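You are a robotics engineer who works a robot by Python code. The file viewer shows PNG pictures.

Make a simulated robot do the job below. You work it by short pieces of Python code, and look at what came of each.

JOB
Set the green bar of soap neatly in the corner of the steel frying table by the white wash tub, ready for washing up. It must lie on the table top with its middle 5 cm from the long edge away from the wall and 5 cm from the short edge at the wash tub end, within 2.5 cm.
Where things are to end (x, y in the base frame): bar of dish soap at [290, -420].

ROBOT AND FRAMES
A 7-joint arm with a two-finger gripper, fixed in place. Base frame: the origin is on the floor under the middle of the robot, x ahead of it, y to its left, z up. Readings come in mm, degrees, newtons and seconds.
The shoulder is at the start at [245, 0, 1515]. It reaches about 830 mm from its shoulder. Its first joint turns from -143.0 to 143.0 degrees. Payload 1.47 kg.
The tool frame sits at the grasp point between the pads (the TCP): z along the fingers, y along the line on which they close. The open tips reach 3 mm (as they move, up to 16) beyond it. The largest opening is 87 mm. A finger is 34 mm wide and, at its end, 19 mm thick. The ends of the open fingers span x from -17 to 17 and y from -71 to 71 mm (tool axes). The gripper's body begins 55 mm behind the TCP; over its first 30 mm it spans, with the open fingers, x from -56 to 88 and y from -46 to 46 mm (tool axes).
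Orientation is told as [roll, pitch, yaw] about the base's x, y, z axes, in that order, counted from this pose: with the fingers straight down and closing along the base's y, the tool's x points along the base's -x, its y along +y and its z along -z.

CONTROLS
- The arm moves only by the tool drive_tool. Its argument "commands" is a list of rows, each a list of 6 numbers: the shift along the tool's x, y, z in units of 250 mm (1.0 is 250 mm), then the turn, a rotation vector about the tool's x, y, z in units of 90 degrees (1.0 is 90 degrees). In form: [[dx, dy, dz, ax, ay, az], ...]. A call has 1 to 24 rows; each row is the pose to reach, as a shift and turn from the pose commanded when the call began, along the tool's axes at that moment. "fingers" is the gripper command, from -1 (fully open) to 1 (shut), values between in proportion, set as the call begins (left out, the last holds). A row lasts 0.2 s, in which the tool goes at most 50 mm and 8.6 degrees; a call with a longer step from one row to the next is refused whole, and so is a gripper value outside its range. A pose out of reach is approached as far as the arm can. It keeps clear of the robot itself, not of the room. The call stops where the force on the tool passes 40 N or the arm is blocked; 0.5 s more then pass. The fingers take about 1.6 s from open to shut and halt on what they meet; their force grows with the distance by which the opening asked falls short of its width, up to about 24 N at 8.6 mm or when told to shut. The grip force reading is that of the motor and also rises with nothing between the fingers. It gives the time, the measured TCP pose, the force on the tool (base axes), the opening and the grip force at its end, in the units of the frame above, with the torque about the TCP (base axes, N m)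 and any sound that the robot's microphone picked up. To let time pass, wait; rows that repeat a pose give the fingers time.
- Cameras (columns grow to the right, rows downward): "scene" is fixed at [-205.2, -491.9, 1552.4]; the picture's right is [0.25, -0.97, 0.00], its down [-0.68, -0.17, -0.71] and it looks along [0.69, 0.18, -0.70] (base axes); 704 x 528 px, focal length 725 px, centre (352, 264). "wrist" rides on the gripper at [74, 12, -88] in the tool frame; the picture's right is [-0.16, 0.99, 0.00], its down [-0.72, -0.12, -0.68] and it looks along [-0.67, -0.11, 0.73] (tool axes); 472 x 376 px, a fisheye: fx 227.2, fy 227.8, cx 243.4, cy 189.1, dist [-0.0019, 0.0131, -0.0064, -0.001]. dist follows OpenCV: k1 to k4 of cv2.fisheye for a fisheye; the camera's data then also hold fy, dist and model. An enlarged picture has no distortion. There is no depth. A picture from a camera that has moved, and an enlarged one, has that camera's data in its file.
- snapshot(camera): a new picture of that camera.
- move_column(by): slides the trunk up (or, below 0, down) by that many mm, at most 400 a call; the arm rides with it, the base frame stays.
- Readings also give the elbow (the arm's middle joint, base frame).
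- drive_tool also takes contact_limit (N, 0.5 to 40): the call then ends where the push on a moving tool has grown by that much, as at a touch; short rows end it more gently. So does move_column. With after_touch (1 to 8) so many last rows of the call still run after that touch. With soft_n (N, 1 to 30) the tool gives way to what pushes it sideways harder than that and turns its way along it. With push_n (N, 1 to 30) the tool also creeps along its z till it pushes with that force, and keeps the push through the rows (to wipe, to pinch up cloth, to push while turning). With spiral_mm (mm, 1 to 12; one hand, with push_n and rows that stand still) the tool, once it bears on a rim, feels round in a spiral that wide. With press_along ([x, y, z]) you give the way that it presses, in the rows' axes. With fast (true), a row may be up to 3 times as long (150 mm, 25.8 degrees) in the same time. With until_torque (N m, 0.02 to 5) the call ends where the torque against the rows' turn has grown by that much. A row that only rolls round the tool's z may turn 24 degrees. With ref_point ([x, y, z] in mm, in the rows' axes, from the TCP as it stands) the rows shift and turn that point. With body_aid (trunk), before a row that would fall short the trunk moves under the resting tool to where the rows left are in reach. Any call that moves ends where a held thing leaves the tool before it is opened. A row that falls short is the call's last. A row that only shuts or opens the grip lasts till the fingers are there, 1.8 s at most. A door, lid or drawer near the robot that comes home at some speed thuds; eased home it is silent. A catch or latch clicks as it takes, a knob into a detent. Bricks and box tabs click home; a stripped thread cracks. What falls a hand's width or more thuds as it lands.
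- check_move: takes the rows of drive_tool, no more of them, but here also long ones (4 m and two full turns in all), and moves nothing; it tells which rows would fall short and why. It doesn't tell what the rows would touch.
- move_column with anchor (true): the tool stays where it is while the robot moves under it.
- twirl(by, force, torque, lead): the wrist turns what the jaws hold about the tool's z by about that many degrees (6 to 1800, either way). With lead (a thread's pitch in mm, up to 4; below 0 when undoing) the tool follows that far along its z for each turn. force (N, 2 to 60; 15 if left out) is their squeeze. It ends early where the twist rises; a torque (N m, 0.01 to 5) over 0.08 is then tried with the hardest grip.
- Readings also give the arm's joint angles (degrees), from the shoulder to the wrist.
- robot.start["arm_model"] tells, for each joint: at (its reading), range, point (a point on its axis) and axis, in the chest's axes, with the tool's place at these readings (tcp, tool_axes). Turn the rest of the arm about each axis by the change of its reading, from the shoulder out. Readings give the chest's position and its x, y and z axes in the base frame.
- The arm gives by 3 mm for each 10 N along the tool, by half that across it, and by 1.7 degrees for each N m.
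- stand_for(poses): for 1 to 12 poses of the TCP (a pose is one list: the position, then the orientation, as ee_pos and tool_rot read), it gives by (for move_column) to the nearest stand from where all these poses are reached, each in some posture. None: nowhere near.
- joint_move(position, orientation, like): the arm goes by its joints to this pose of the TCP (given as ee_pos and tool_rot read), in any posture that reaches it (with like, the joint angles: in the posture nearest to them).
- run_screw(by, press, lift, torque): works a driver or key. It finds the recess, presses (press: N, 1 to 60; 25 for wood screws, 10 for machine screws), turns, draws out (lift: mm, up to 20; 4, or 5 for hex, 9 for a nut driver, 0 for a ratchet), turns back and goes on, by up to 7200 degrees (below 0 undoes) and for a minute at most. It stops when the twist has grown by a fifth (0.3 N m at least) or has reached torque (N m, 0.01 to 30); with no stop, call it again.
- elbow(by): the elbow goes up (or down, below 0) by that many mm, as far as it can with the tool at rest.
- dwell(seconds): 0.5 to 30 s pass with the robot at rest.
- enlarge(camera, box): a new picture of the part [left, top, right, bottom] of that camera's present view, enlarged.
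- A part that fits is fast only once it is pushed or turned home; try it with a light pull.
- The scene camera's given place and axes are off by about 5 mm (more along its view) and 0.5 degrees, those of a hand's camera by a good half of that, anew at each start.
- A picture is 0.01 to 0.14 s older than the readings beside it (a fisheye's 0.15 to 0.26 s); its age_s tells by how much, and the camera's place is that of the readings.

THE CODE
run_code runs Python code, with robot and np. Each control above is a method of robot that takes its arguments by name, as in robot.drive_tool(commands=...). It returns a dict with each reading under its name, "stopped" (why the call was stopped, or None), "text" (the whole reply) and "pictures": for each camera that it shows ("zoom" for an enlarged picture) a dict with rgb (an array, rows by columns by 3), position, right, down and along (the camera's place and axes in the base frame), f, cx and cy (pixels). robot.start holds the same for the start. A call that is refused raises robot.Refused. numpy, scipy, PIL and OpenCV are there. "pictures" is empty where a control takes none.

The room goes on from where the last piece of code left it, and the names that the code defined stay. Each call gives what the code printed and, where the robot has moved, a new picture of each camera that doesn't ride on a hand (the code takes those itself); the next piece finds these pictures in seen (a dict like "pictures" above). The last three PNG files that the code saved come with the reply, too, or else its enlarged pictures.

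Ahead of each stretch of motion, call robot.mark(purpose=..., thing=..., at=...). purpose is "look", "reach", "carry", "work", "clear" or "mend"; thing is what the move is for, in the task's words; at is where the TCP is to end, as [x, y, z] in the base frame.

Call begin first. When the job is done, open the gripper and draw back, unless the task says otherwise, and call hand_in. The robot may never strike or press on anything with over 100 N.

Request:
begin()

```text
The code runs in /workdir/runs/start0.
clock: 0.0
ee_pos: [115.6, -320.6, 1086.4]
tool_rot: [-0.2, -0.1, 0.0]
wrist_force: [0.4, 0.6, -0.7]
torque: [0.0, 0.04, -0.01]
finger_gap: 86.7
gripper_force: 0.1
joint angles: [91.4, 8.5, 36.1, 25.1, 77.3, -39.3, -80.1]
elbow: [85.4, -163.4, 1268.4]
trunk travel left (down, up): [-805.0, 435.0]
chest position: [-0.1, -0.3, 1429.3]
chest axes: [[1.0, 0.0004, 0.0], [-0.0004, 1.0, 0.0], [0.0, 0.0, 1.0]]
at 0 s; pictures: scene
```

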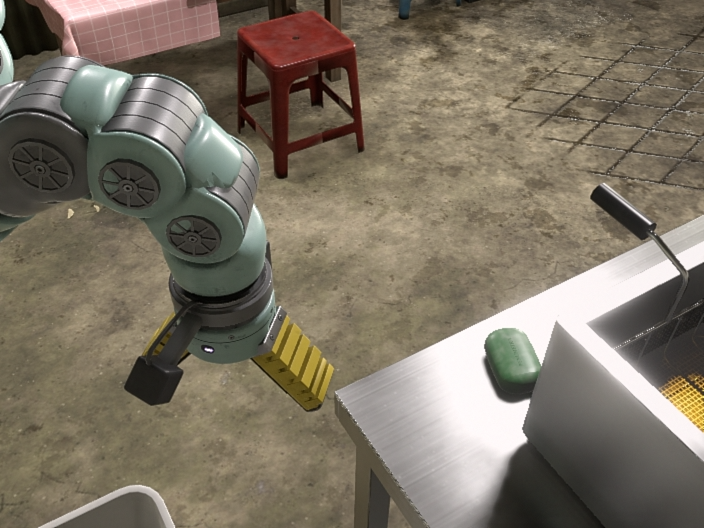

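```python
from PIL import Image
print({k:v for k,v in robot.start.items() if k not in('pictures',)})
s=robot.snapshot(camera='scene'); S=s['pictures']['scene']
print({k:v for k,v in S.items() if k!='rgb'})
w=robot.snapshot(camera='wrist'); W=w['pictures']['wrist']
print({k:v for k,v in W.items() if k!='rgb'})
Image.fromarray(W['rgb']).resize((944,752),Image.LANCZOS).save('w0.png')
z=robot.enlarge(camera='scene',box=[440,300,600,420]); Z=z['pictures']['zoom']
print({k:v for k,v in Z.items() if k!='rgb'},Z['rgb'].shape)
Image.fromarray(Z['rgb']).save('z0.png')
z=robot.enlarge(camera='scene',box=[304,228,704,528]); Z1=z['pictures']['zoom']
Image.fromarray(Z1['rgb']).save('z1.png')
```

```text
{'stopped': None, 'text': 'clock: 0.0\nee_pos: [115.6, -320.6, 1086.4]\ntool_rot: [-0.2, -0.1, 0.0]\nwrist_force: [0.4, 0.6, -0.7]\ntorque: [0.0, 0.04, -0.01]\nfinger_gap: 86.7\ngripper_force: 0.1\njoint angles: [91.4, 8.5, 36.1, 25.1, 77.3, -39.3, -80.1]\nelbow: [85.4, -163.4, 1268.4]\ntrunk travel left (down, up): [-805.0, 435.0]\nchest position: [-0.1, -0.3, 1429.3]\nchest axes: [[1.0, 0.0004, 0.0], [-0.0004, 1.0, 0.0], [0.0, 0.0, 1.0]]', 'clock': 0.0, 'ee_pos': [115.6, -320.6, 1086.4], 'tool_rot': [-0.2, -0.1, 0.0], 'wrist_force': [0.4, 0.6, -0.7], 'torque': [0.0, 0.04, -0.01], 'finger_gap': 86.7, 'gripper_force': 0.1, 'joint angles': [91.4, 8.5, 36.1, 25.1, 77.3, -39.3, -80.1], 'elbow': [85.4, -163.4, 1268.4], 'trunk travel left (down, up)': [-805.0, 435.0], 'chest position': [-0.1, -0.3, 1429.3], 'chest axes': [[1.0, 0.0004, 0.0], [-0.0004, 1.0, 0.0], [0.0, 0.0, 1.0]], 'arm_model': {'at': [91.43, 8.48, 36.1, 25.13, 77.33, -39.34, -80.13], 'range': [[-141.0, 141.0], [-24.0, 37.0], [-36.0, 36.0], [-17.0, 37.0], [-164.0, 164.0], [-39.0, 39.0], [-172.0, 172.0]], 'point': [[245.0, 0.0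, 85.0], [244.5, -20.6, -91.4], [215.9, -56.4, -168.1], [88.2, -162.2, -160.7], [95.3, -202.9, -138.5], [115.7, -319.6, -161.1], [115.8, -319.8, -221.1]], 'axis': [[0.0, 0.0, -1.0], [-2.9991, 0.0749, 0.0], [0.0451, 1.8055, -0.8591], [-1.1821, 1.6659, 3.4391], [0.1522, -0.868, 0.4727], [-2.955, -0.5178, 0.0004], [0.0005, -0.0034, -1.0]], 'slides': [False, False, False, False, False, False, False], 'tcp': [115.8, -320.2, -343.5], 'tool_axes': [[-1.0, -0.0012, -0.0004], [-0.0012, 1.0, -0.0034], [0.0005, -0.0034, -1.0]]}}
{'position': array([-205.2, -491.9, 1552.4]), 'right': array([ 0.2463, -0.9692,  0.    ]), 'down': array([-0.6785, -0.1724, -0.7141]), 'along': array([ 0.6921,  0.1759, -0.7001]), 'f': 725.3, 'cx': 352.0, 'cy': 264.0, 'age_s': 0.049}
{'position': array([  43. , -309.2, 1175.9]), 'right': array([ 0.1573,  0.9876, -0.0049]), 'down': array([ 0.7236, -0.1118,  0.6811]), 'along': array([ 0.6721, -0.1107, -0.7321]), 'f': 227.2, 'cx': 243.4, 'cy': 189.1, 'fy': 227.8, 'dist': array([-0.0019,  0.0131, -0.0064, -0.001 ]), 'model': 'fisheye', 'age_s': 0.223}
{'position': array([-205.2, -491.9, 1552.4]), 'right': array([ 0.2463, -0.9692,  0.    ]), 'down': array([-0.6785, -0.1724, -0.7141]), 'along': array([ 0.6921,  0.1759, -0.7001]), 'f': 3191.5, 'cx': -387.2, 'cy': -158.4, 'age_s': 0.049} (528, 704, 3)
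at 0 s; pictures: w0.png, z0.png, z1.png
```

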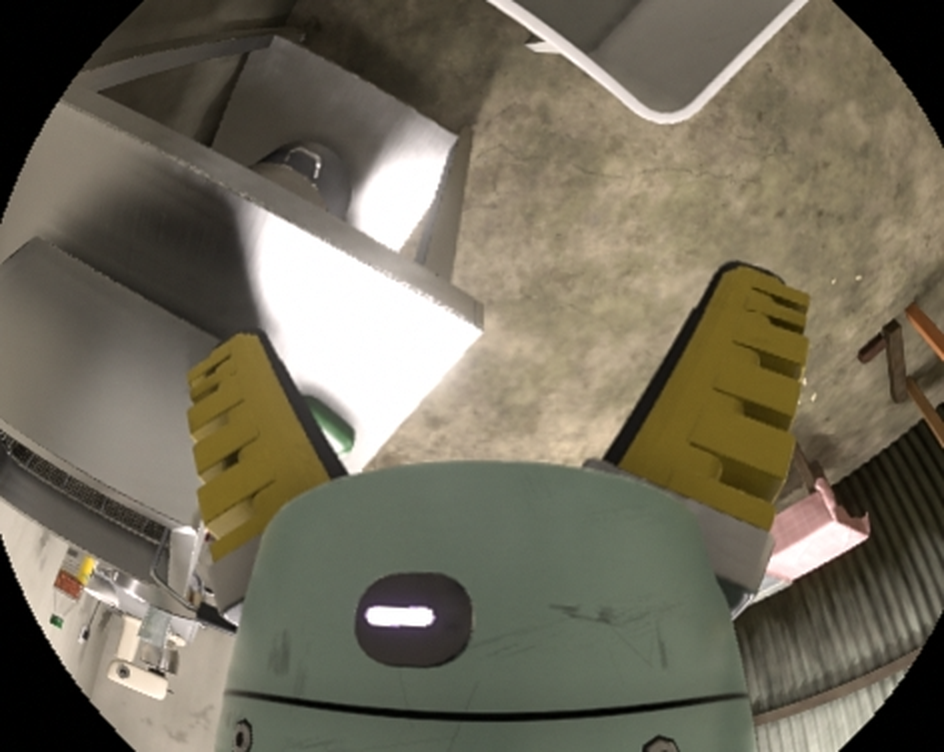

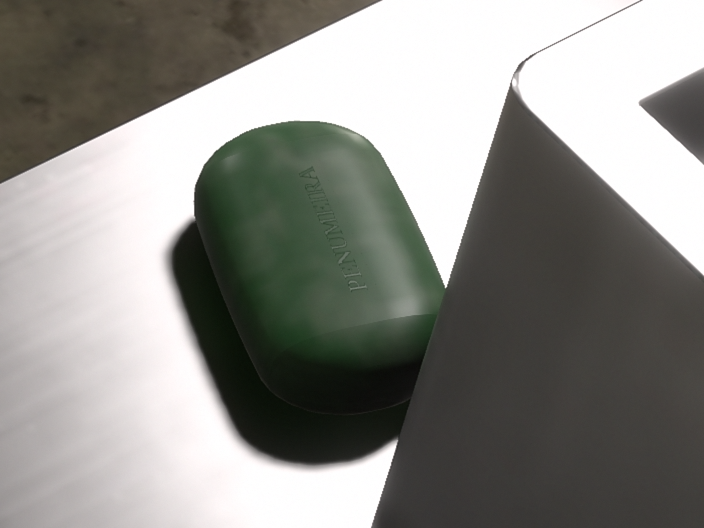

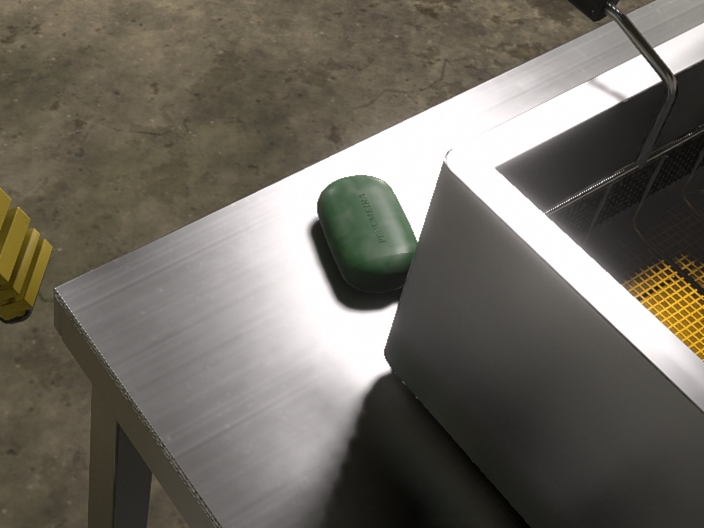

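```python
import cv2
def ray(P,u,v):
    if P.get('model')=='fisheye':
        K=np.array([[P['f'],0,P['cx']],[0,P['fy'],P['cy']],[0,0,1]])
        x,y=cv2.fisheye.undistortPoints(np.array([[[u,v]]],float),K,np.array(P['dist'],float))[0,0]
    else:
        x=(u-P['cx'])/P['f']; y=(v-P['cy'])/P.get('fy',P['f'])
    d=x*np.array(P['right'])+y*np.array(P['down'])+np.array(P['along'])
    return np.array(P['position'],float),d/np.linalg.norm(d)
def onz(P,u,v,z):
    o,d=ray(P,u,v); return o+d*(z-o[2])/d[2]
def tri(*rs):
    A=np.zeros((3,3));b=np.zeros(3)
    for o,d in rs:
        M=np.eye(3)-np.outer(d,d);A+=M;b+=M@o
    p=np.linalg.solve(A,b)
    return p,[np.linalg.norm(np.cross(p-o,d)) for o,d in rs]
def proj(P,p):
    q=np.array(p,float)-P['position']; c=np.array([q@P['right'],q@P['down'],q@P['along']])
    if P.get('model')=='fisheye':
        r=np.hypot(c[0],c[1]); th=np.arctan2(r,c[2]); k=P['dist']
        td=th*(1+k[0]*th**2+k[1]*th**4+k[2]*th**6+k[3]*th**8)
        return np.array([P['cx']+P['f']*td*c[0]/r,P['cy']+P['fy']*td*c[1]/r])
    return np.array([P['cx']+P['f']*c[0]/c[2],P['cy']+P.get('fy',P['f'])*c[1]/c[2]])
print(tri(ray(Z1,55,288),ray(W,241,165)))
za=robot.enlarge(camera='wrist',box=[130,120,270,240])['pictures']['zoom']
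print({k:v for k,v in za.items() if k!='rgb'},za['rgb'].shape)
Image.fromarray(za['rgb']).save('za.png')
zb=robot.enlarge(camera='scene',box=[320,370,400,430])['pictures']['zoom']
Image.fromarray(zb['rgb']).save('zb.png')
zc=robot.enlarge(camera='wrist',box=[0,100,200,330])['pictures']['zoom']
Image.fromarray(zc['rgb']).save('zc.png')
```

```text
(array([ 269.56035711, -351.53662651,  865.05519645]), [np.float64(2.291295259508474), np.float64(2.291295259508672)])
{'position': array([  43. , -309.2, 1175.9]), 'right': array([ 0.1573,  0.9876, -0.0049]), 'down': array([ 0.7236, -0.1118,  0.6811]), 'along': array([ 0.6721, -0.1107, -0.7321]), 'f': 688.5, 'cx': 388.1, 'cy': 268.2, 'age_s': 0.223} (472, 472, 3)
at 0 s; pictures: za.png, zb.png, zc.png
```

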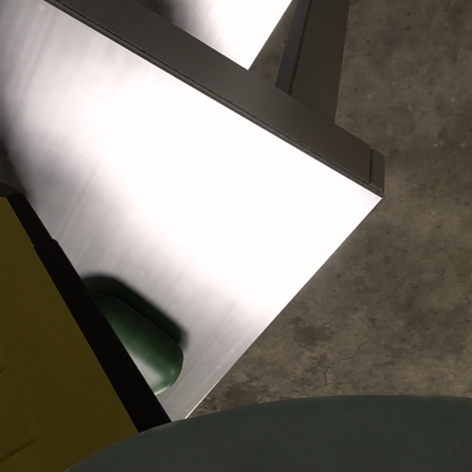

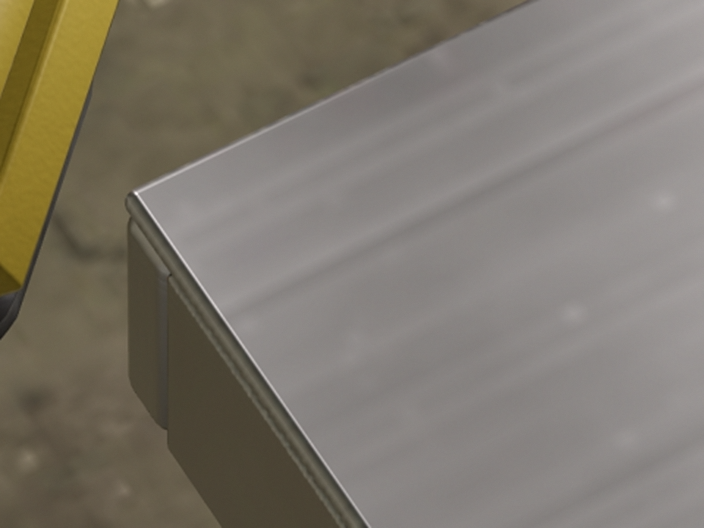

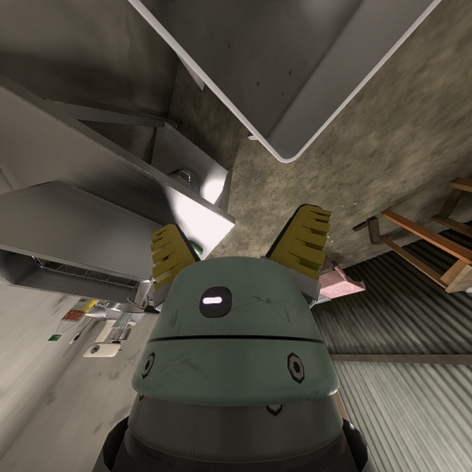

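```python
print(tri(ray(zb,135,192),ray(za,382,196)))
for z in (820,840,850,860,870,880,900):
    c=onz(zb,135,192,z); a=onz(Z1,650,3,z); b=onz(Z1,222,527,z)
    e1=(a-c)/np.linalg.norm(a-c); e2=(b-c)/np.linalg.norm(b-c)
    c2=onz(za,382,196,z); a2=onz(za,186,418,z); b2=onz(za,62,0,z)
    f1=(a2-c2)/np.linalg.norm(a2-c2); f2=(b2-c2)/np.linalg.norm(b2-c2)
    print(z,c.round(1),np.degrees(np.arctan2(e1[1],e1[0])).round(1),np.degrees(np.arctan2(e2[1],e2[0])).round(1),(c+50*e1+50*e2).round(1),'|',c2.round(1),np.degrees(np.arctan2(f1[1],f1[0])).round(1),np.degrees(np.arctan2(f2[1],f2[0])).round(1),(c2+50*f1+50*f2).round(1))
```

```text
(array([ 271.0300984 , -351.24853839,  863.32399658]), [np.float64(2.73432196887341), np.float64(2.7343219688733975)])
820 [ 297.5 -343.1  820. ] -45.4 -135.0 [ 297.2 -414.   820. ] | [ 306.5 -356.9  820. ] -44.6 -136.4 [ 305.9 -426.5  820. ]
840 [ 283.8 -347.2  840. ] -45.4 -135.0 [ 283.5 -418.1  840. ] | [ 291.7 -354.2  840. ] -44.6 -136.4 [ 291.1 -423.8  840. ]
850 [ 276.9 -349.2  850. ] -45.4 -135.0 [ 276.6 -420.1  850. ] | [ 284.3 -352.9  850. ] -44.6 -136.4 [ 283.7 -422.5  850. ]
860 [ 270.  -351.2  860. ] -45.4 -135.0 [ 269.8 -422.1  860. ] | [ 276.9 -351.6  860. ] -44.6 -136.4 [ 276.3 -421.1  860. ]
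870 [ 263.2 -353.3  870. ] -45.4 -135.0 [ 262.9 -424.2  870. ] | [ 269.5 -350.2  870. ] -44.6 -136.4 [ 268.9 -419.8  870. ]
880 [ 256.3 -355.3  880. ] -45.4 -135.0 [ 256.1 -426.2  880. ] | [ 262.1 -348.9  880. ] -44.6 -136.4 [ 261.5 -418.5  880. ]
900 [ 242.6 -359.4  900. ] -45.4 -135.0 [ 242.3 -430.3  900. ] | [ 247.3 -346.2  900. ] -44.6 -136.4 [ 246.7 -415.8  900. ]
at 0 s; pictures: none, as the robot has not moved
```

```python
for zt in (830,840,850):
    print('zt',zt)
    print('fryer bottom corner',onz(Z1,386,357,zt).round(1),'bottom edge',onz(Z1,552,525,zt).round(1))
    b=onz(Z1,386,357,zt)
    for h in (150,180,200,220,250):
        print(h,proj(Z1,b+[0,0,h]).round(1))
    print('text ends',onz(Z,308,170,zt+30).round(1),onz(Z,356,291,zt+30).round(1))
    for nm,(u,v) in dict(top=(290,121),l1=(195,200),l2=(262,378),bot=(340,414),r1=(385,160),r2=(444,288)).items():
        print(nm,onz(Z,u,v,zt+15).round(1))
```

```text
zt 830
fryer bottom corner [ 291.4 -569.3  830. ] bottom edge [ 199.6 -673.8  830. ]
150 [429.3 212.1]
180 [439.5 178. ]
200 [446.6 154.1]
220 [454.  129.2]
250 [465.8  89.9]
text ends [ 399.8 -539.3  860. ] [ 360.3 -556.   860. ]
top [ 430.2 -533.5  845. ]
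l1 [ 393.9 -510.3  845. ]
l2 [ 336.6 -535.2  845. ]
bot [ 330.  -556.7  845. ]
r1 [ 422.1 -561.4  845. ]
r2 [ 379.6 -580.9  845. ]
zt 840
fryer bottom corner [ 284.6 -568.3  840. ] bottom edge [ 194.  -671.3  840. ]
150 [430.  209.8]
180 [440.4 175. ]
200 [447.6 150.6]
220 [455.2 125.3]
250 [467.2  85.1]
text ends [ 391.1 -538.6  870. ] [ 352.1 -555.   870. ]
top [ 421.2 -532.9  855. ]
l1 [ 385.4 -510.   855. ]
l2 [ 329.  -534.6  855. ]
bot [ 322.4 -555.8  855. ]
r1 [ 413.2 -560.4  855. ]
r2 [ 371.3 -579.6  855. ]
zt 850
fryer bottom corner [ 277.7 -567.2  850. ] bottom edge [ 188.4 -668.8  850. ]
150 [430.7 207.4]
180 [441.3 171.9]
200 [448.7 147.1]
220 [456.4 121.2]
250 [468.7  80.2]
text ends [ 382.3 -537.9  880. ] [ 344.  -554.1  880. ]
top [ 412.2 -532.3  865. ]
l1 [ 377.  -509.8  865. ]
l2 [ 321.3 -534.   865. ]
bot [ 314.8 -554.9  865. ]
r1 [ 404.4 -559.5  865. ]
r2 [ 363.1 -578.4  865. ]
at 0 s; pictures: none, as the robot has not moved
```

```python
zd=robot.enlarge(camera='scene',box=[544,160,704,400])['pictures']['zoom']
Image.fromarray(zd['rgb']).save('zd.png')
print({k:v for k,v in zd.items() if k!='rgb'},zd['rgb'].shape)
ze=robot.enlarge(camera='scene',box=[80,200,380,425])['pictures']['zoom']
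Image.fromarray(ze['rgb']).save('ze.png')
Image.fromarray(W['rgb'][200:340,30:170]).resize((840,840),Image.BICUBIC).save('wc.png')
```

```text
{'position': array([-205.2, -491.9, 1552.4]), 'right': array([ 0.2463, -0.9692,  0.    ]), 'down': array([-0.6785, -0.1724, -0.7141]), 'along': array([ 0.6921,  0.1759, -0.7001]), 'f': 1595.7, 'cx': -70.4, 'cy': 228.8, 'age_s': 0.049} (528, 704, 3)
at 0 s; pictures: zd.png, ze.png, wc.png
```

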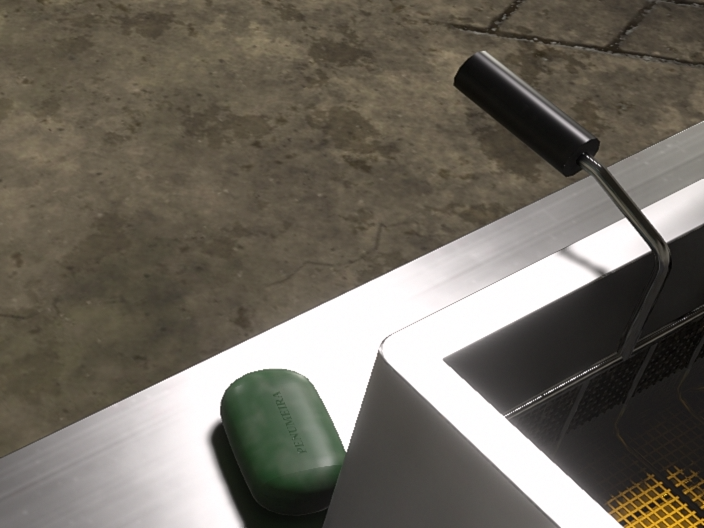

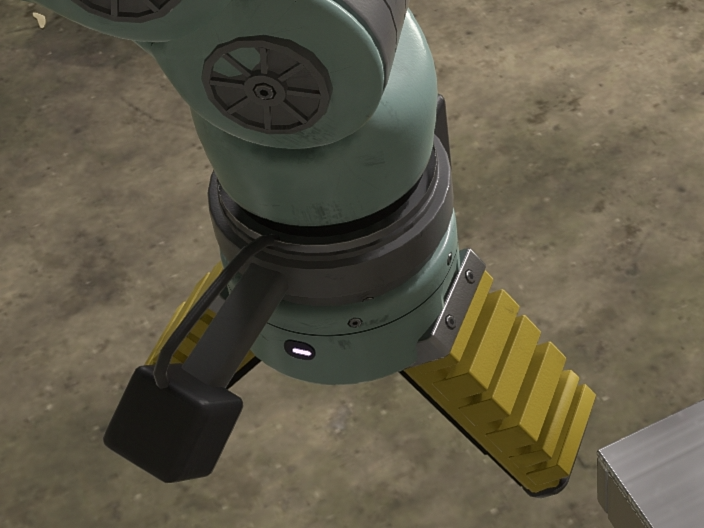

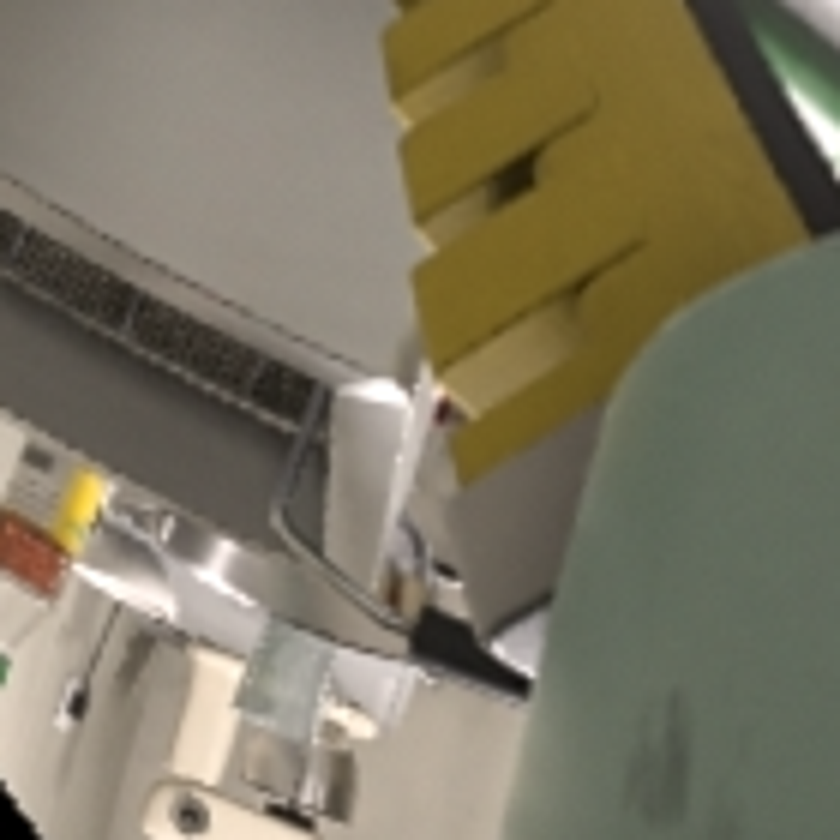

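```python
def wc(u,v): return (30+u/6,200+v/6)
C=np.array([287,-350,840.]);U=np.array([.7071,-.7071,0]);V=np.array([-.7071,-.7071,0])
def uv(p): d=np.array(p)-C; return np.array([d@U,d@V,d[2]]).round(1)
for nm,a,b in [('fryer corner',(381,345),(408,388)),('bend',(664,257),(280,518)),('handle start',(583,158),(418,637))]:
    p,e=tri(ray(zd,*a),ray(W,*wc(*b))); print(nm,p.round(1),np.round(e,1),uv(p))
o,d=ray(zd,468,66)
for u in (290,310,330):
    t=(u-(o-C)@U)/(d@U); print('handle end',uv(o+t*d))
from scipy.spatial.transform import Rotation as Rot, Slerp
R0=np.array([[-1,0,0],[0,1,0],[0,0,-1.]])
def Rof(rpy): return Rot.from_euler('xyz',rpy,degrees=True).as_matrix()@R0
def rpy(R): return Rot.from_matrix(R@R0.T).as_euler('xyz',degrees=True)
def row(p0,Ra,p,R):
    return list((Ra.T@(np.array(p)-p0))/250)+list(Rot.from_matrix(Ra.T@R).as_rotvec(degrees=True)/90)
p0=np.array(robot.start['ee_pos']);Ra=Rof(robot.start['tool_rot'])
for tilt in (0,15,20,25,30):
    R=Rof([0,tilt,23.5]); g=np.array([375,-545,858.])
    print(tilt,R[:,2].round(2))
    r=robot.check_move(commands=[row(p0,Ra,[330,-440,1040],Rof([0,tilt*.7,16])),row(p0,Ra,g-100*R[:,2],R),row(p0,Ra,g,R)])
    print(r['text'])
```

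```text
fryer corner [ 274.2 -565.5 1049.2] [2.1 2.1] [143.4 161.4 209.2]
bend [ 341.8 -678.7 1064.3] [2.6 2.6] [271.2 193.6 224.3]
handle start [ 379.5 -640.7 1082.5] [4.4 4.4] [271.  140.1 242.5]
handle end [290.   57.5 224.7]
handle end [310.   43.  206.5]
handle end [330.   28.4 188.4]
0 [ 0.  0. -1.]
would fall short: row 2, 3 (row 2: the arm can't take that pose from this posture; short by 99.0 mm and 5.0 degrees; no clear posture reaches the last pose from here; with body_aid the robot looks for a place from which the rows are in reach)
15 [-0.24 -0.1  -0.97]
would fall short: row 2, 3 (row 2: the arm can't take that pose from this posture; short by 99.0 mm and 6.0 degrees; no clear posture reaches the last pose from here; with body_aid the robot looks for a place from which the rows are in reach)
20 [-0.31 -0.14 -0.94]
would fall short: row 2, 3 (row 2: the arm can't take that pose from this posture; short by 103.0 mm and 6.0 degrees; no clear posture reaches the last pose from here; with body_aid the robot looks for a place from which the rows are in reach)
25 [-0.39 -0.17 -0.91]
would fall short: row 2, 3 (row 2: the arm can't take that pose from this posture; short by 109.0 mm and 7.0 degrees; no clear posture reaches the last pose from here; with body_aid the robot looks for a place from which the rows are in reach)
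30 [-0.46 -0.2  -0.87]
would fall short: row 2, 3 (row 2: the arm can't take that pose from this posture; short by 116.0 mm and 9.0 degrees; no clear posture reaches the last pose from here; with body_aid the robot looks for a place from which the rows are in reach)
at 0 s; pictures: scene
```

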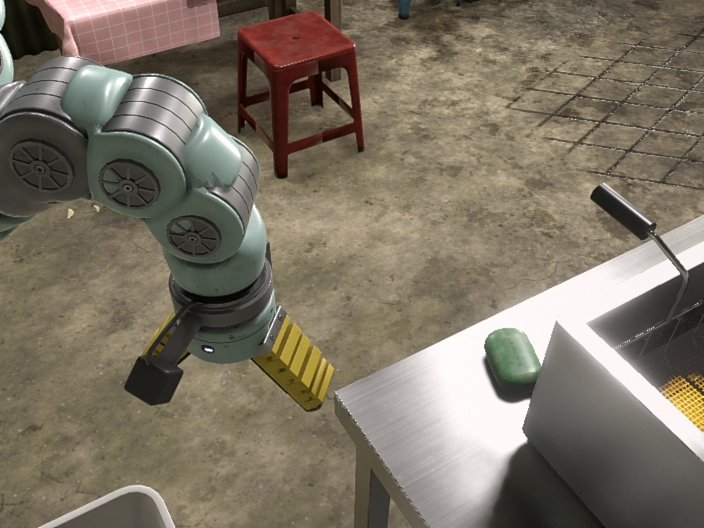

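```python
print('tub',tri(ray(S,148,489),ray(W,333,60)))
# finger shape in tool frame
for nm,(u,v) in dict(rb=(607,462),rm=(690,315),rt=(728,265),ro=(778,275),lb=(345,472),lt=(262,335),lo=(190,372)).items():
    o,d=ray(W,u/2,v/2); ot=Ra.T@(o-p0); dt=Ra.T@d
    print(nm,(ot+dt*(17-ot[0])/dt[0]).round(1))
for tilt in (20,25,30,35):
    R=Rof([0,tilt,23.5]); g=np.array([375,-545,855.])
    poses=[list(g)+[0,tilt,23.5],list(g-80*R[:,2])+[0,tilt,23.5],[290,-420,850,0,tilt,45],[290,-420,900,0,tilt,45]]
    r=robot.stand_for(poses=poses); print(tilt,r['text'])
```

```text
tub (array([ 115.90266654, -185.51044325,  835.05211222]), [np.float64(1.0325784798132909), np.float64(1.032578479813286)])
rb [ 17.   20.2 -50.3]
rm [ 17.   44.6 -17. ]
rt [17.  62.2  1.7]
ro [17.  73.8 -4.2]
lb [ 17.  -21.5 -47.8]
lt [ 17.  -57.4  -2.4]
lo [ 17.  -77.5 -13.2]
20 by: None
25 by: None
30 by: None
35 by: None
at 0 s; pictures: scene
```

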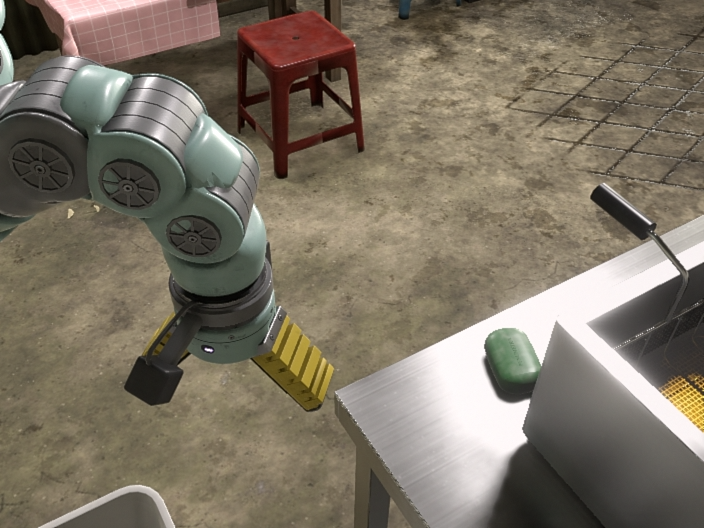

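```python
AM=robot.start['arm_model']
q0=np.array(AM['at']);AX=np.array(AM['axis']);PT=np.array(AM['point']);RG=np.array(AM['range'])
def fk(q,cz=1429.3):
    R=np.eye(3);t=np.zeros(3);pts=[]
    for i in range(7):
        pts.append(R@PT[i]+t)
        Ri=Rot.from_rotvec(AX[i]*np.radians(q[i]-q0[i])).as_matrix()
        t=R@(PT[i]-Ri@PT[i])+t;R=R@Ri
    off=np.array([0,0,cz])
    return R@np.array(AM['tcp'])+t+off,R@np.array(AM['tool_axes']).T,np.array(pts)+off
print(fk(q0))
print(np.linalg.norm(np.diff(PT,axis=0),axis=1))
print(fk(np.zeros(7)))
g=[375,-545,855.]
for yaw in (23.5,-156.5):
  for tilt in (0,15,30,45):
    t=tilt if yaw>0 else -tilt
    print(yaw,tilt,robot.stand_for(poses=[g+[0,t,yaw]])['text'],robot.stand_for(poses=[[290,-420,855,0,t,yaw+21.5]])['text'])
```

```text
(array([ 115.8, -320.2, 1085.8]), array([[-1.0e+00, -1.2e-03,  5.0e-04],
       [-1.2e-03,  1.0e+00, -3.4e-03],
       [-4.0e-04, -3.4e-03, -1.0e+00]]), array([[ 245. ,    0. , 1514.3],
       [ 244.5,  -20.6, 1337.9],
       [ 215.9,  -56.4, 1261.2],
       [  88.2, -162.2, 1268.6],
       [  95.3, -202.9, 1290.8],
       [ 115.7, -319.6, 1268.2],
       [ 115.8, -319.8, 1208.2]]))
[177.59946509  89.3447816  165.99906626  46.90138591 120.60601146
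  60.00041667]
(array([291.20523312, -27.64638111, 798.64230476]), array([[-1.00000080e+00,  9.91499693e-06,  1.03190074e-04],
       [ 1.12763509e-05,  1.00000648e+00,  1.94661988e-04],
       [-7.26791872e-06,  1.95263125e-04, -1.00000588e+00]]), array([[ 2.45000000e+02,  0.00000000e+00,  1.51430000e+03],
       [ 2.65606062e+02,  1.42414354e-02,  1.33790000e+03],
       [ 2.65621035e+02, -2.76830477e+01,  1.25295678e+03],
       [ 3.67189028e+02, -2.77046786e+01,  1.12165700e+03],
       [ 3.67159191e+02, -2.77368600e+01,  1.07475564e+03],
       [ 2.91239450e+02, -2.77677612e+01,  9.81043302e+02],
       [ 2.91253783e+02, -2.76864417e+01,  9.21042942e+02]]))
23.5 0 by: None by: -200.0
23.5 15 by: None by: -200.0
23.5 30 by: None by: -200.0
23.5 45 by: None by: -200.0
-156.5 0 by: None by: -200.0
-156.5 15 by: None by: -200.0
-156.5 30 by: None by: -200.0
-156.5 45 by: None by: -200.0
at 0 s; pictures: scene
```

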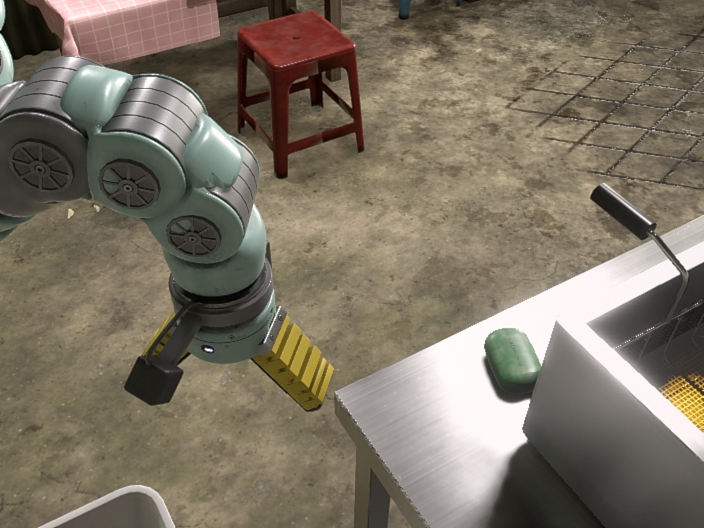

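```python
import time
SH=np.array([245,0.])
def Rlean(az,tilt,roll=0):
    # fingers point toward azimuth az, tilt from vertical; roll 0: camera on top, closing axis level
    return Rof([0,tilt,az+180])@Rot.from_euler('z',roll,degrees=True).as_matrix()
print(Rlean(-76.6,60).round(2))
az=-76.6; er=np.array([np.cos(np.radians(az)),np.sin(np.radians(az))])
t0=time.time()
for tilt in (0,20,35,50,60,70,80):
    lo,hi=400,700;best=None
    for k in range(6):
        m=(lo+hi)/2
        r=robot.stand_for(poses=[list(SH+m*er)+[860]+list(rpy(Rlean(az,tilt)))])
        if r['by'] is None: hi=m
        else: lo=m;best=r['by']
    print(tilt,lo,best,time.time()-t0)
print(r)
```

```text
[[ 0.12 -0.97  0.2 ]
 [-0.49 -0.23 -0.84]
 [ 0.87 -0.   -0.5 ]]
0 498.4375 -300.0 0.7875804901123047
20 568.75 -400.0 1.615523338317871
35 620.3125 -400.0 2.399679660797119
50 667.1875 -400.0 3.228344202041626
60 685.9375 -400.0 4.016072750091553
70 695.3125 -500.0 4.770005226135254
80 695.3125 -600.0 5.5531086921691895
{'stopped': None, 'text': 'by: -600.0', 'by': -600.0, 'pictures': {}}
at 0 s; pictures: scene
```

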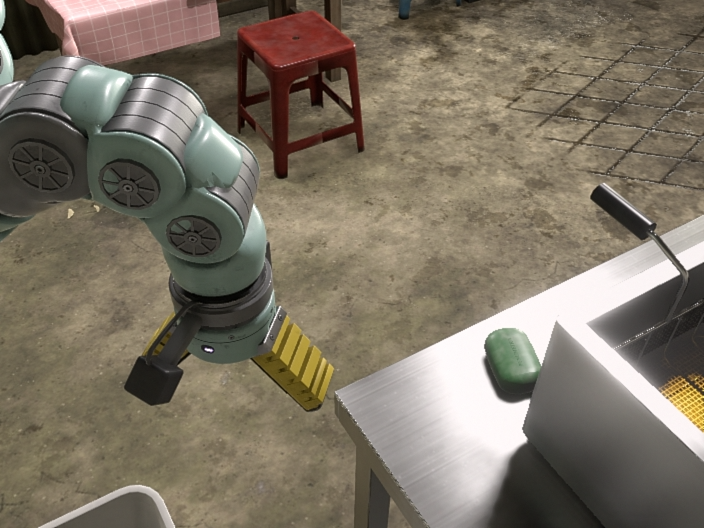

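```python
def Rg(lean,pitch,yaw):
    # lean: about soap's long axis (fingers point outward); pitch: about closing axis
    return (Rot.from_euler('z',yaw,degrees=True)*Rot.from_euler('x',-lean,degrees=True)*Rot.from_euler('y',pitch,degrees=True)).as_matrix()@R0
print(Rg(20,10,23.5).round(2))
for dz in (300,330,360,390,420):
    out=[]
    for lean in (12,14,16,18,20,22,24,26):
        R=Rg(lean,10,23.5)
        r=robot.check_move(commands=[row(p0,Ra,[330,-450,1010],R),row(p0,Ra,[330,-450,1010+dz],R),row(p0,Ra,[373,-546,860+dz],R)])
        t=r['text']
        out.append((lean,t[:28],t[t.find('short by'):][:34] if 'short by' in t else ''))
    print(dz,out)
print(r)
```

```text
[[-0.93 -0.37 -0.02]
 [-0.34  0.86 -0.38]
 [ 0.16 -0.34 -0.93]]
300 [(12, 'would fall short: row 2, 3 (', 'short by 134.0 mm and 0.0 degrees;'), (14, 'would fall short: row 2, 3 (', 'short by 129.0 mm and 0.0 degrees;'), (16, 'would fall short: row 2, 3 (', 'short by 123.0 mm and 0.0 degrees;'), (18, 'would fall short: row 2, 3 (', 'short by 116.0 mm and 0.0 degrees;'), (20, 'would fall short: row 2, 3 (', 'short by 107.0 mm and 0.0 degrees;'), (22, 'would fall short: row 2, 3 (', 'short by 97.0 mm and 0.0 degrees; '), (24, 'would fall short: row 2, 3 (', 'short by 87.0 mm and 0.0 degrees; '), (26, 'would fall short: row 2, 3 (', 'short by 75.0 mm and 0.0 degrees; ')]
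330 [(12, 'would fall short: row 2, 3 (', 'short by 163.0 mm and 0.0 degrees;'), (14, 'would fall short: row 2, 3 (', 'short by 159.0 mm and 0.0 degrees;'), (16, 'would fall short: row 2, 3 (', 'short by 153.0 mm and 0.0 degrees;'), (18, 'would fall short: row 2, 3 (', 'short by 145.0 mm and 0.0 degrees;'), (20, 'would fall short: row 2, 3 (', 'short by 136.0 mm and 0.0 degrees;'), (22, 'would fall short: row 2, 3 (', 'short by 126.0 mm and 0.0 degrees;'), (24, 'would fall short: row 2, 3 (', 'short by 116.0 mm and 0.0 degrees;'), (26, 'would fall short: row 2, 3 (', 'short by 106.0 mm and 0.0 degrees;')]
360 [(12, 'would fall short: row 2, 3 (', 'short by 193.0 mm and 0.0 degrees;'), (14, 'would fall short: row 2, 3 (', 'short by 189.0 mm and 0.0 degrees;'), (16, 'would fall short: row 2, 3 (', 'short by 182.0 mm and 0.0 degrees;'), (18, 'would fall short: row 2, 3 (', 'short by 175.0 mm and 0.0 degrees;'), (20, 'would fall short: row 2, 3 (', 'short by 167.0 mm and 0.0 degrees;'), (22, 'would fall short: row 2, 3 (', 'short by 157.0 mm and 0.0 degrees;'), (24, 'would fall short: row 2, 3 (', 'short by 146.0 mm and 0.0 degrees;'), (26, 'would fall short: row 2, 3 (', 'short by 135.0 mm and 0.0 degrees;')]
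390 [(12, 'would fall short: row 2, 3 (', 'short by 223.0 mm and 0.0 degrees;'), (14, 'would fall short: row 2, 3 (', 'short by 219.0 mm and 0.0 degrees;'), (16, 'would fall short: row 2, 3 (', 'short by 213.0 mm and 0.0 degrees;'), (18, 'would fall short: row 2, 3 (', 'short by 205.0 mm and 0.0 degrees;'), (20, 'would fall short: row 2, 3 (', 'short by 196.0 mm and 0.0 degrees;'), (22, 'would fall short: row 2, 3 (', 'short by 187.0 mm and 0.0 degrees;'), (24, 'would fall short: row 2, 3 (', 'short by 176.0 mm and 0.0 degrees;'), (26, 'would fall short: row 2, 3 (', 'short by 165.0 mm and 0.0 degrees;')]
420 [(12, 'would fall short: row 2, 3 (', 'short by 253.0 mm and 0.0 degrees;'), (14, 'would fall short: row 2, 3 (', 'short by 249.0 mm and 0.0 degrees;'), (16, 'would fall short: row 2, 3 (', 'short by 243.0 mm and 0.0 degrees;'), (18, 'would fall short: row 2, 3 (', 'short by 235.0 mm and 0.0 degrees;'), (20, 'would fall short: row 2, 3 (', 'short by 227.0 mm and 0.0 degrees;'), (22, 'would fall short: row 2, 3 (', 'short by 217.0 mm and 0.0 degrees;'), (24, 'would fall short: row 2, 3 (', 'short by 206.0 mm and 0.0 degrees;'), (26, 'would fall short: row 2, 3 (', 'short by 195.0 mm and 0.0 degrees;')]
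{'stopped': None, 'text': 'would fall short: row 2, 3 (row 2: joint 3, 6 at its end (1 is at the shoulder); short by 195.0 mm and 0.0 degrees; another posture of the arm reaches the last pose; with body_aid the robot looks for a place from which the rows are in reach)', 'would fall short': 'row 2, 3 (row 2: joint 3, 6 at its end (1 is at the shoulder); short by 195.0 mm and 0.0 degrees; another posture of the arm reaches the last pose; with body_aid the robot looks for a place from which the rows are in reach)', 'pictures': {}}
at 0 s; pictures: scene
```

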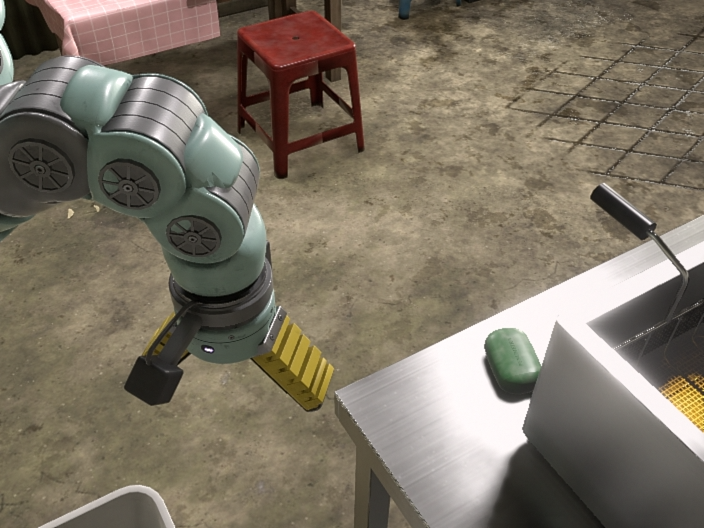

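```python
zs=robot.enlarge(camera='scene',box=[456,320,573,408])['pictures']['zoom']
im=zs['rgb'].astype(float)
Image.fromarray((255*(im/255)**0.5).astype(np.uint8)).resize((1408,1056),Image.BICUBIC).save('zs.png')
zw=robot.enlarge(camera='wrist',box=[135,180,195,235])['pictures']['zoom']
Image.fromarray((255*(zw['rgb']/255)**0.5).astype(np.uint8)).resize((944,944),Image.BICUBIC).save('zw.png')
```

```text
at 0 s; pictures: zs.png, zw.png
```

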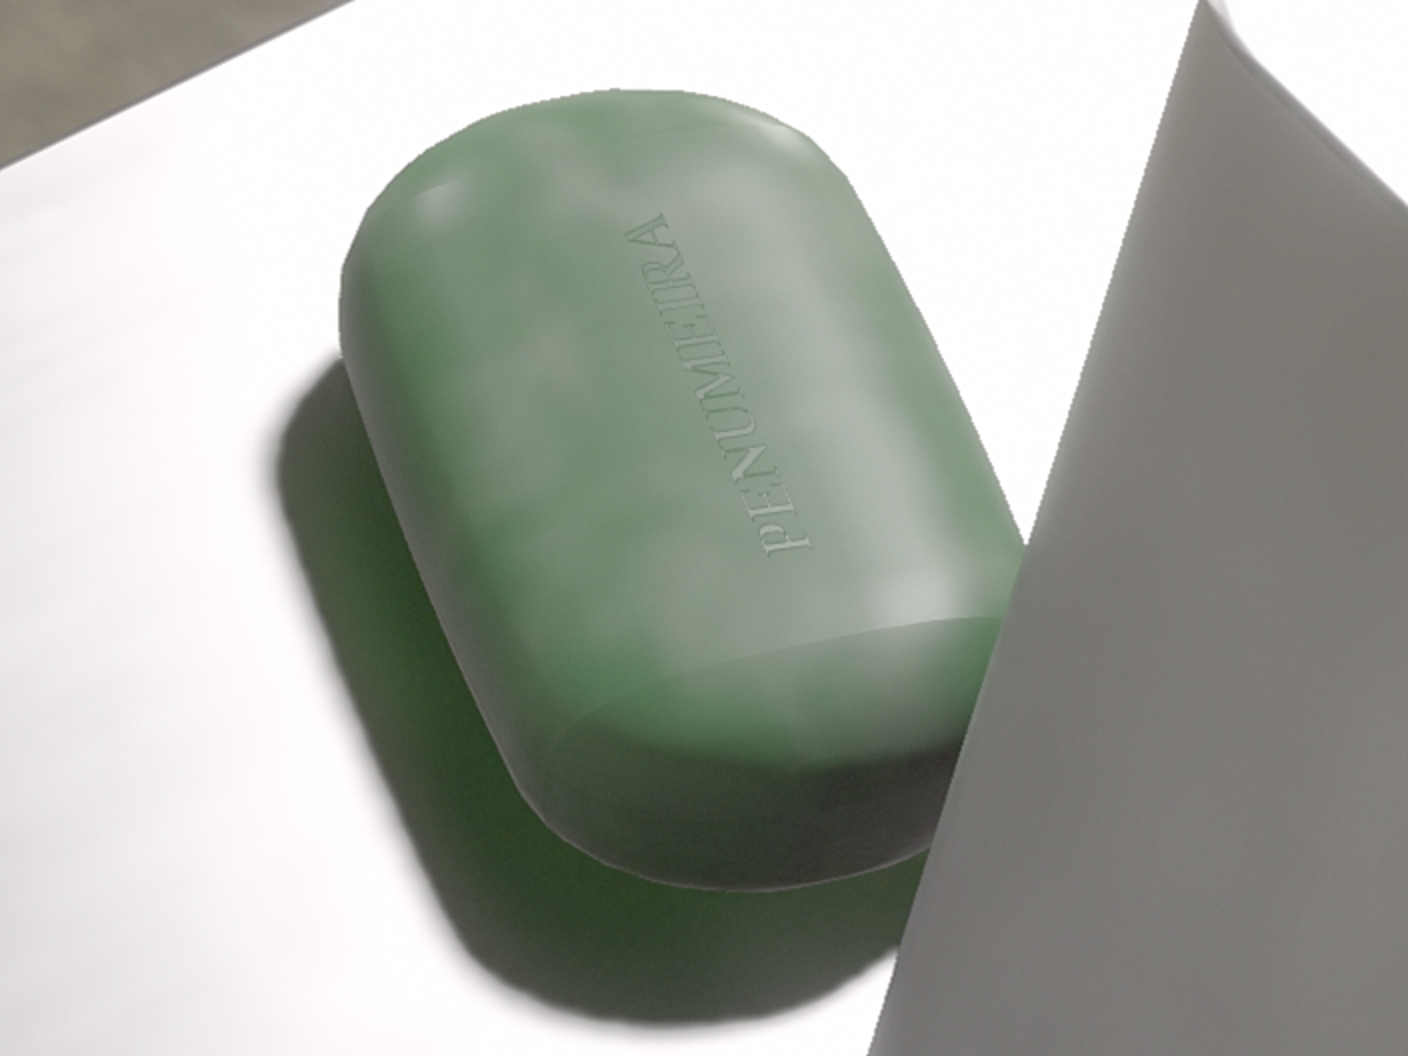

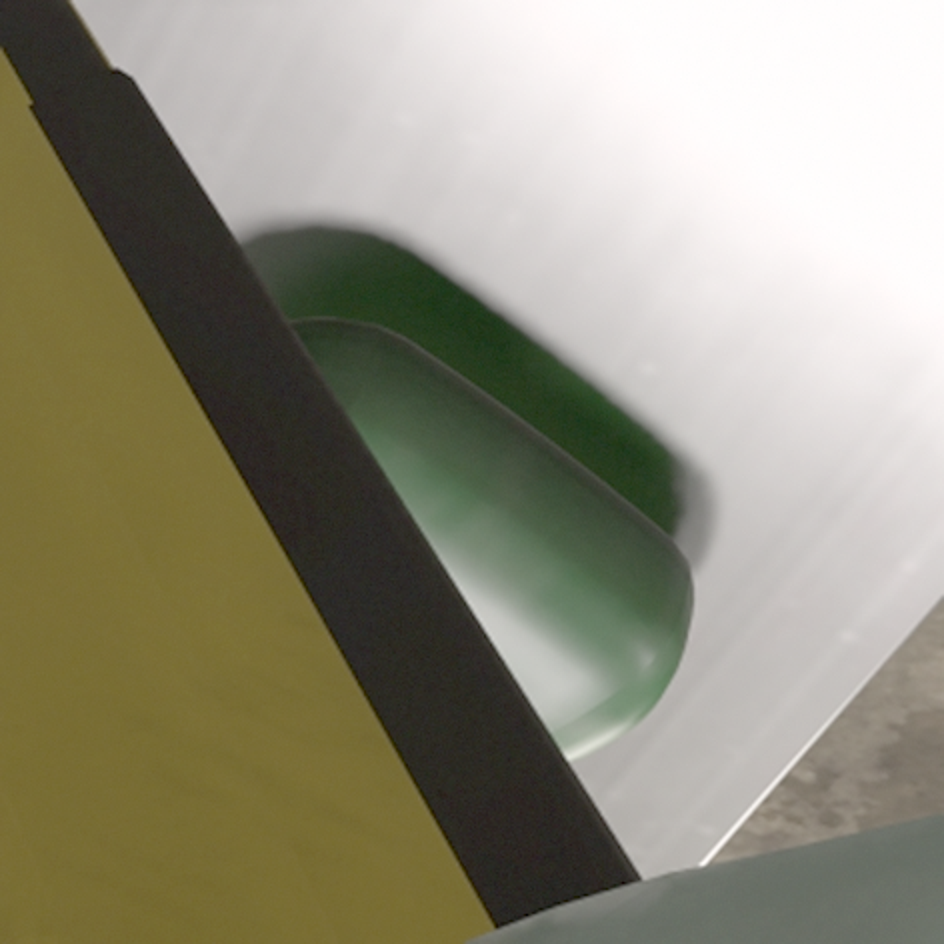

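```python
import re
def chk(poses,pp=None,RR=None):
    pp=p0 if pp is None else pp; RR=Ra if RR is None else RR
    t=robot.check_move(commands=[row(pp,RR,p,R) for p,R in poses])['text']
    return t
def short(t):
    m=re.search(r'row ([\d, ]+) \(row \d+: (.*?); short by ([\d.]+) mm and ([\d.]+)',t)
    return 'ok' if not m else f"r{m.group(1)}:{'J'+re.sub('[^0-9]','',m.group(2).split(' at its')[0]) if 'joint' in m.group(2) else 'x'}:{m.group(3)}/{m.group(4)}"
for pitch in (0,10):
  for dz in (260,290,320,350,380,410):
    out=[]
    for lean in (10,14,18,22,26,30):
        R=Rg(lean,pitch,23.5)
        out.append((lean,short(chk([([373,-546,860+dz],R)]))))
    print(pitch,dz,out)
print(chk([([373,-546,860+350],Rg(30,0,23.5))]))
print(chk([([373,-546,860+350],Rg(14,0,23.5))]))
```

```text
0 260 [(10, 'r1:x:26.0/2.0'), (14, 'r1:x:6.0/0.0'), (18, 'ok'), (22, 'ok'), (26, 'ok'), (30, 'ok')]
0 290 [(10, 'r1:x:21.0/1.0'), (14, 'ok'), (18, 'ok'), (22, 'ok'), (26, 'ok'), (30, 'ok')]
0 320 [(10, 'r1:J36:311.0/22.0'), (14, 'ok'), (18, 'ok'), (22, 'ok'), (26, 'ok'), (30, 'ok')]
0 350 [(10, 'r1:J36:342.0/23.0'), (14, 'r1:J36:330.0/25.0'), (18, 'ok'), (22, 'ok'), (26, 'ok'), (30, 'ok')]
0 380 [(10, 'r1:J36:364.0/24.0'), (14, 'r1:J36:353.0/26.0'), (18, 'r1:J36:341.0/27.0'), (22, 'r1:J36:317.0/27.0'), (26, 'ok'), (30, 'ok')]
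0 410 [(10, 'r1:J36:377.0/24.0'), (14, 'r1:J36:377.0/26.0'), (18, 'r1:J36:376.0/28.0'), (22, 'r1:J36:365.0/30.0'), (26, 'r1:J36:341.0/30.0'), (30, 'ok')]
10 260 [(10, 'r1:x:18.0/1.0'), (14, 'ok'), (18, 'ok'), (22, 'ok'), (26, 'ok'), (30, 'ok')]
10 290 [(10, 'r1:x:13.0/1.0'), (14, 'ok'), (18, 'ok'), (22, 'ok'), (26, 'ok'), (30, 'ok')]
10 320 [(10, 'r1:J36:311.0/23.0'), (14, 'ok'), (18, 'ok'), (22, 'ok'), (26, 'ok'), (30, 'ok')]
10 350 [(10, 'r1:J36:342.0/25.0'), (14, 'r1:J36:331.0/25.0'), (18, 'r1:J36:296.0/24.0'), (22, 'ok'), (26, 'ok'), (30, 'ok')]
10 380 [(10, 'r1:J36:364.0/25.0'), (14, 'r1:J36:353.0/26.0'), (18, 'r1:J36:353.0/28.0'), (22, 'r1:J36:329.0/28.0'), (26, 'ok'), (30, 'ok')]
10 410 [(10, 'r1:J36:377.0/25.0'), (14, 'r1:J36:377.0/26.0'), (18, 'r1:J36:376.0/29.0'), (22, 'r1:J36:365.0/30.0'), (26, 'r1:J36:341.0/30.0'), (30, 'ok')]
every row is in reach
would fall short: row 1 (row 1: joint 3, 6 at its end (1 is at the shoulder); short by 330.0 mm and 25.0 degrees; another posture of the arm reaches the last pose; with body_aid the robot looks for a place from which the rows are in reach)
at 0 s; pictures: scene
```

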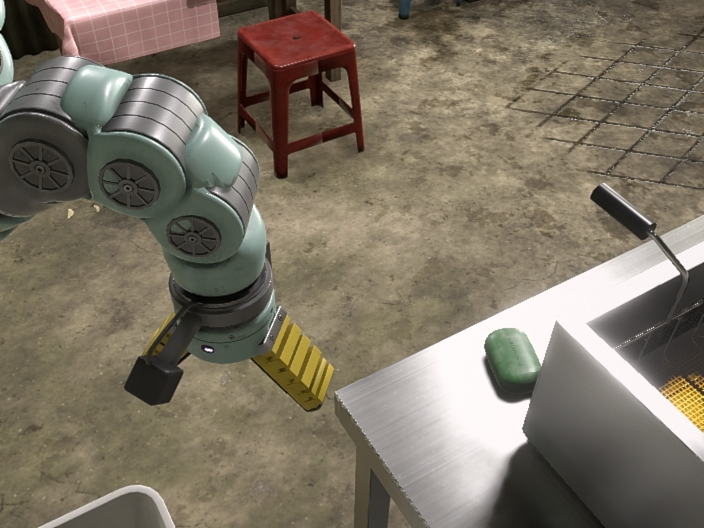

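```python
FL=Rot.from_euler('z',180,degrees=True).as_matrix()
def RG2(lean,pitch,yaw): return Rg(lean,pitch,yaw)@FL
P1=np.array([343,-478,922.]);R1=RG2(24,6,23.5)
print(Rot.from_matrix(Ra.T@R1).as_rotvec(degrees=True))
for dz in (270,285,300):
  for pitch in (0,6,12):
    out=[]
    for lean in (11,12,13,14,15):
        R=RG2(lean,pitch,23.5);Rp=RG2(lean,pitch,45);D=np.array([0,0,dz])
        out.append((lean,short(chk([(P1,R1),(P1+D,R1),(np.array([373,-546,862])+D,R),(np.array([360,-525,890])+D,R),(np.array([295,-428,885])+D,Rp),(np.array([290,-420,862])+D,Rp)]))))
    print(dz,pitch,out)
# where would the soap show in the wrist picture at P1
def wcam(p,R):
    Q=dict(W);Q['position']=p+R@(Ra.T@(W['position']-p0))
    for k in('right','down','along'):Q[k]=R@Ra.T@W[k]
    return Q
Q=wcam(P1,R1);print(2*proj(Q,[373,-546,860]),2*proj(Q,C))
```

```text
[  1.34500083 -34.14418663 154.54068512]
270 0 [(11, 'r3:x:10.0/1.0'), (12, 'r3:x:7.0/1.0'), (13, 'r3:x:6.0/1.0'), (14, 'ok'), (15, 'ok')]
270 6 [(11, 'r3, 5, 6:x:8.0/1.0'), (12, 'r3:x:5.0/1.0'), (13, 'ok'), (14, 'ok'), (15, 'ok')]
270 12 [(11, 'r3:x:6.0/1.0'), (12, 'r3:x:4.0/1.0'), (13, 'ok'), (14, 'ok'), (15, 'ok')]
285 0 [(11, 'r3, 5:x:9.0/1.0'), (12, 'r3, 5:x:7.0/1.0'), (13, 'r3, 5:x:4.0/1.0'), (14, 'ok'), (15, 'ok')]
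285 6 [(11, 'r3, 5, 6:x:6.0/1.0'), (12, 'r5:J36:24.0/4.0'), (13, 'ok'), (14, 'ok'), (15, 'ok')]
285 12 [(11, 'r3:x:6.0/1.0'), (12, 'ok'), (13, 'ok'), (14, 'ok'), (15, 'ok')]
300 0 [(11, 'r3, 5, 6:x:7.0/1.0'), (12, 'r3, 5, 6:x:5.0/1.0'), (13, 'r5, 6:J36:38.0/7.0'), (14, 'r5:J36:34.0/6.0'), (15, 'r5:J36:28.0/5.0')]
300 6 [(11, 'r3, 5, 6:x:5.0/1.0'), (12, 'r3, 5:x:3.0/0.0'), (13, 'r5:J36:35.0/6.0'), (14, 'r5:J36:21.0/4.0'), (15, 'ok')]
300 12 [(11, 'r3:x:4.0/1.0'), (12, 'r5:J36:37.0/7.0'), (13, 'r5:J36:29.0/5.0'), (14, 'ok'), (15, 'ok')]
[590.02510582 184.34302092] [108.831539   373.05079651]
at 0 s; pictures: scene
```

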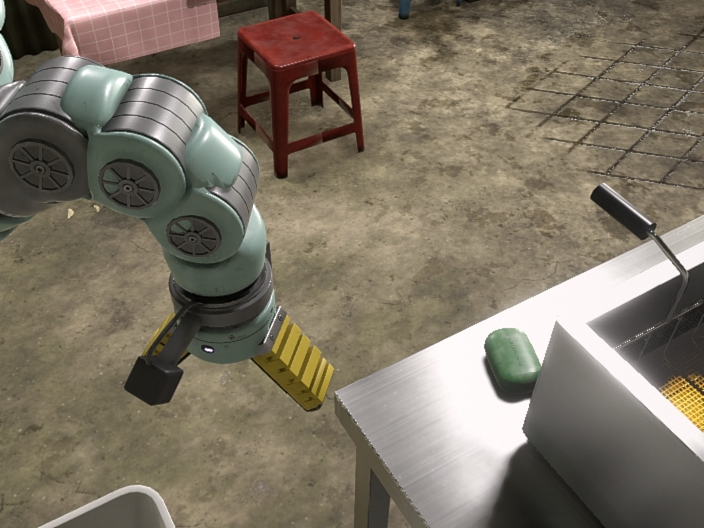

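```python
cur=[p0.copy(),Ra.copy()]
def seg(pa,Ra_,pb,Rb,ss):
    sl=Slerp([0,1],Rot.from_matrix([Ra_,Rb]))
    return [(np.array(pa)+(np.array(pb)-pa)*s,sl(s).as_matrix()) for s in ss]
def go(poses,**kw):
    rows=[row(cur[0],cur[1],p,R) for p,R in poses]
    r=robot.drive_tool(commands=rows,**kw)
    print(r['text'])
    if r['stopped'] is None: cur[0],cur[1]=np.array(poses[-1][0],float),poses[-1][1]
    else: cur[0],cur[1]=np.array(r['ee_pos']),Rof(r['tool_rot'])
    return r
w_=np.array([.5,.85]+[1]*17+[.8,.45]);ss=np.cumsum(w_)/w_.sum();ss[-1]=1
ps=seg(p0,Ra,P1,R1,ss)
t=chk(ps);print(t)
if 'every row' in t:
    robot.mark(purpose='reach',thing='green bar of soap',at=[373,-546,862])
    r=go(ps)
    W1=robot.snapshot(camera='wrist')['pictures']['wrist']
    Image.fromarray(W1['rgb']).resize((1416,1128),Image.LANCZOS).save('w1.png')
```

```text
every row is in reach
clock: 4.6
ee_pos: [344.5, -476.7, 920.0]
tool_rot: [24.3, -5.6, -158.7]
wrist_force: [0.0, 0.4, 0.0]
torque: [0.02, 0.0, 0.03]
finger_gap: 86.7
gripper_force: 0.0
joint angles: [45.0, 17.0, 18.0, 0.9, 28.3, -12.7, 68.8]
elbow: [321.6, -251.2, 1196.2]
joints allow a turn about the tool's z of: [110.0, -250.0]
trunk travel left (down, up): [-805.0, 435.0]
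chest position: [0.4, -0.5, 1430.9]
chest axes: [[1.0, 0.0, 0.0001], [0.0, 1.0, 0.0], [-0.0001, 0.0, 1.0]]
at 5 s; pictures: scene, w1.png
```

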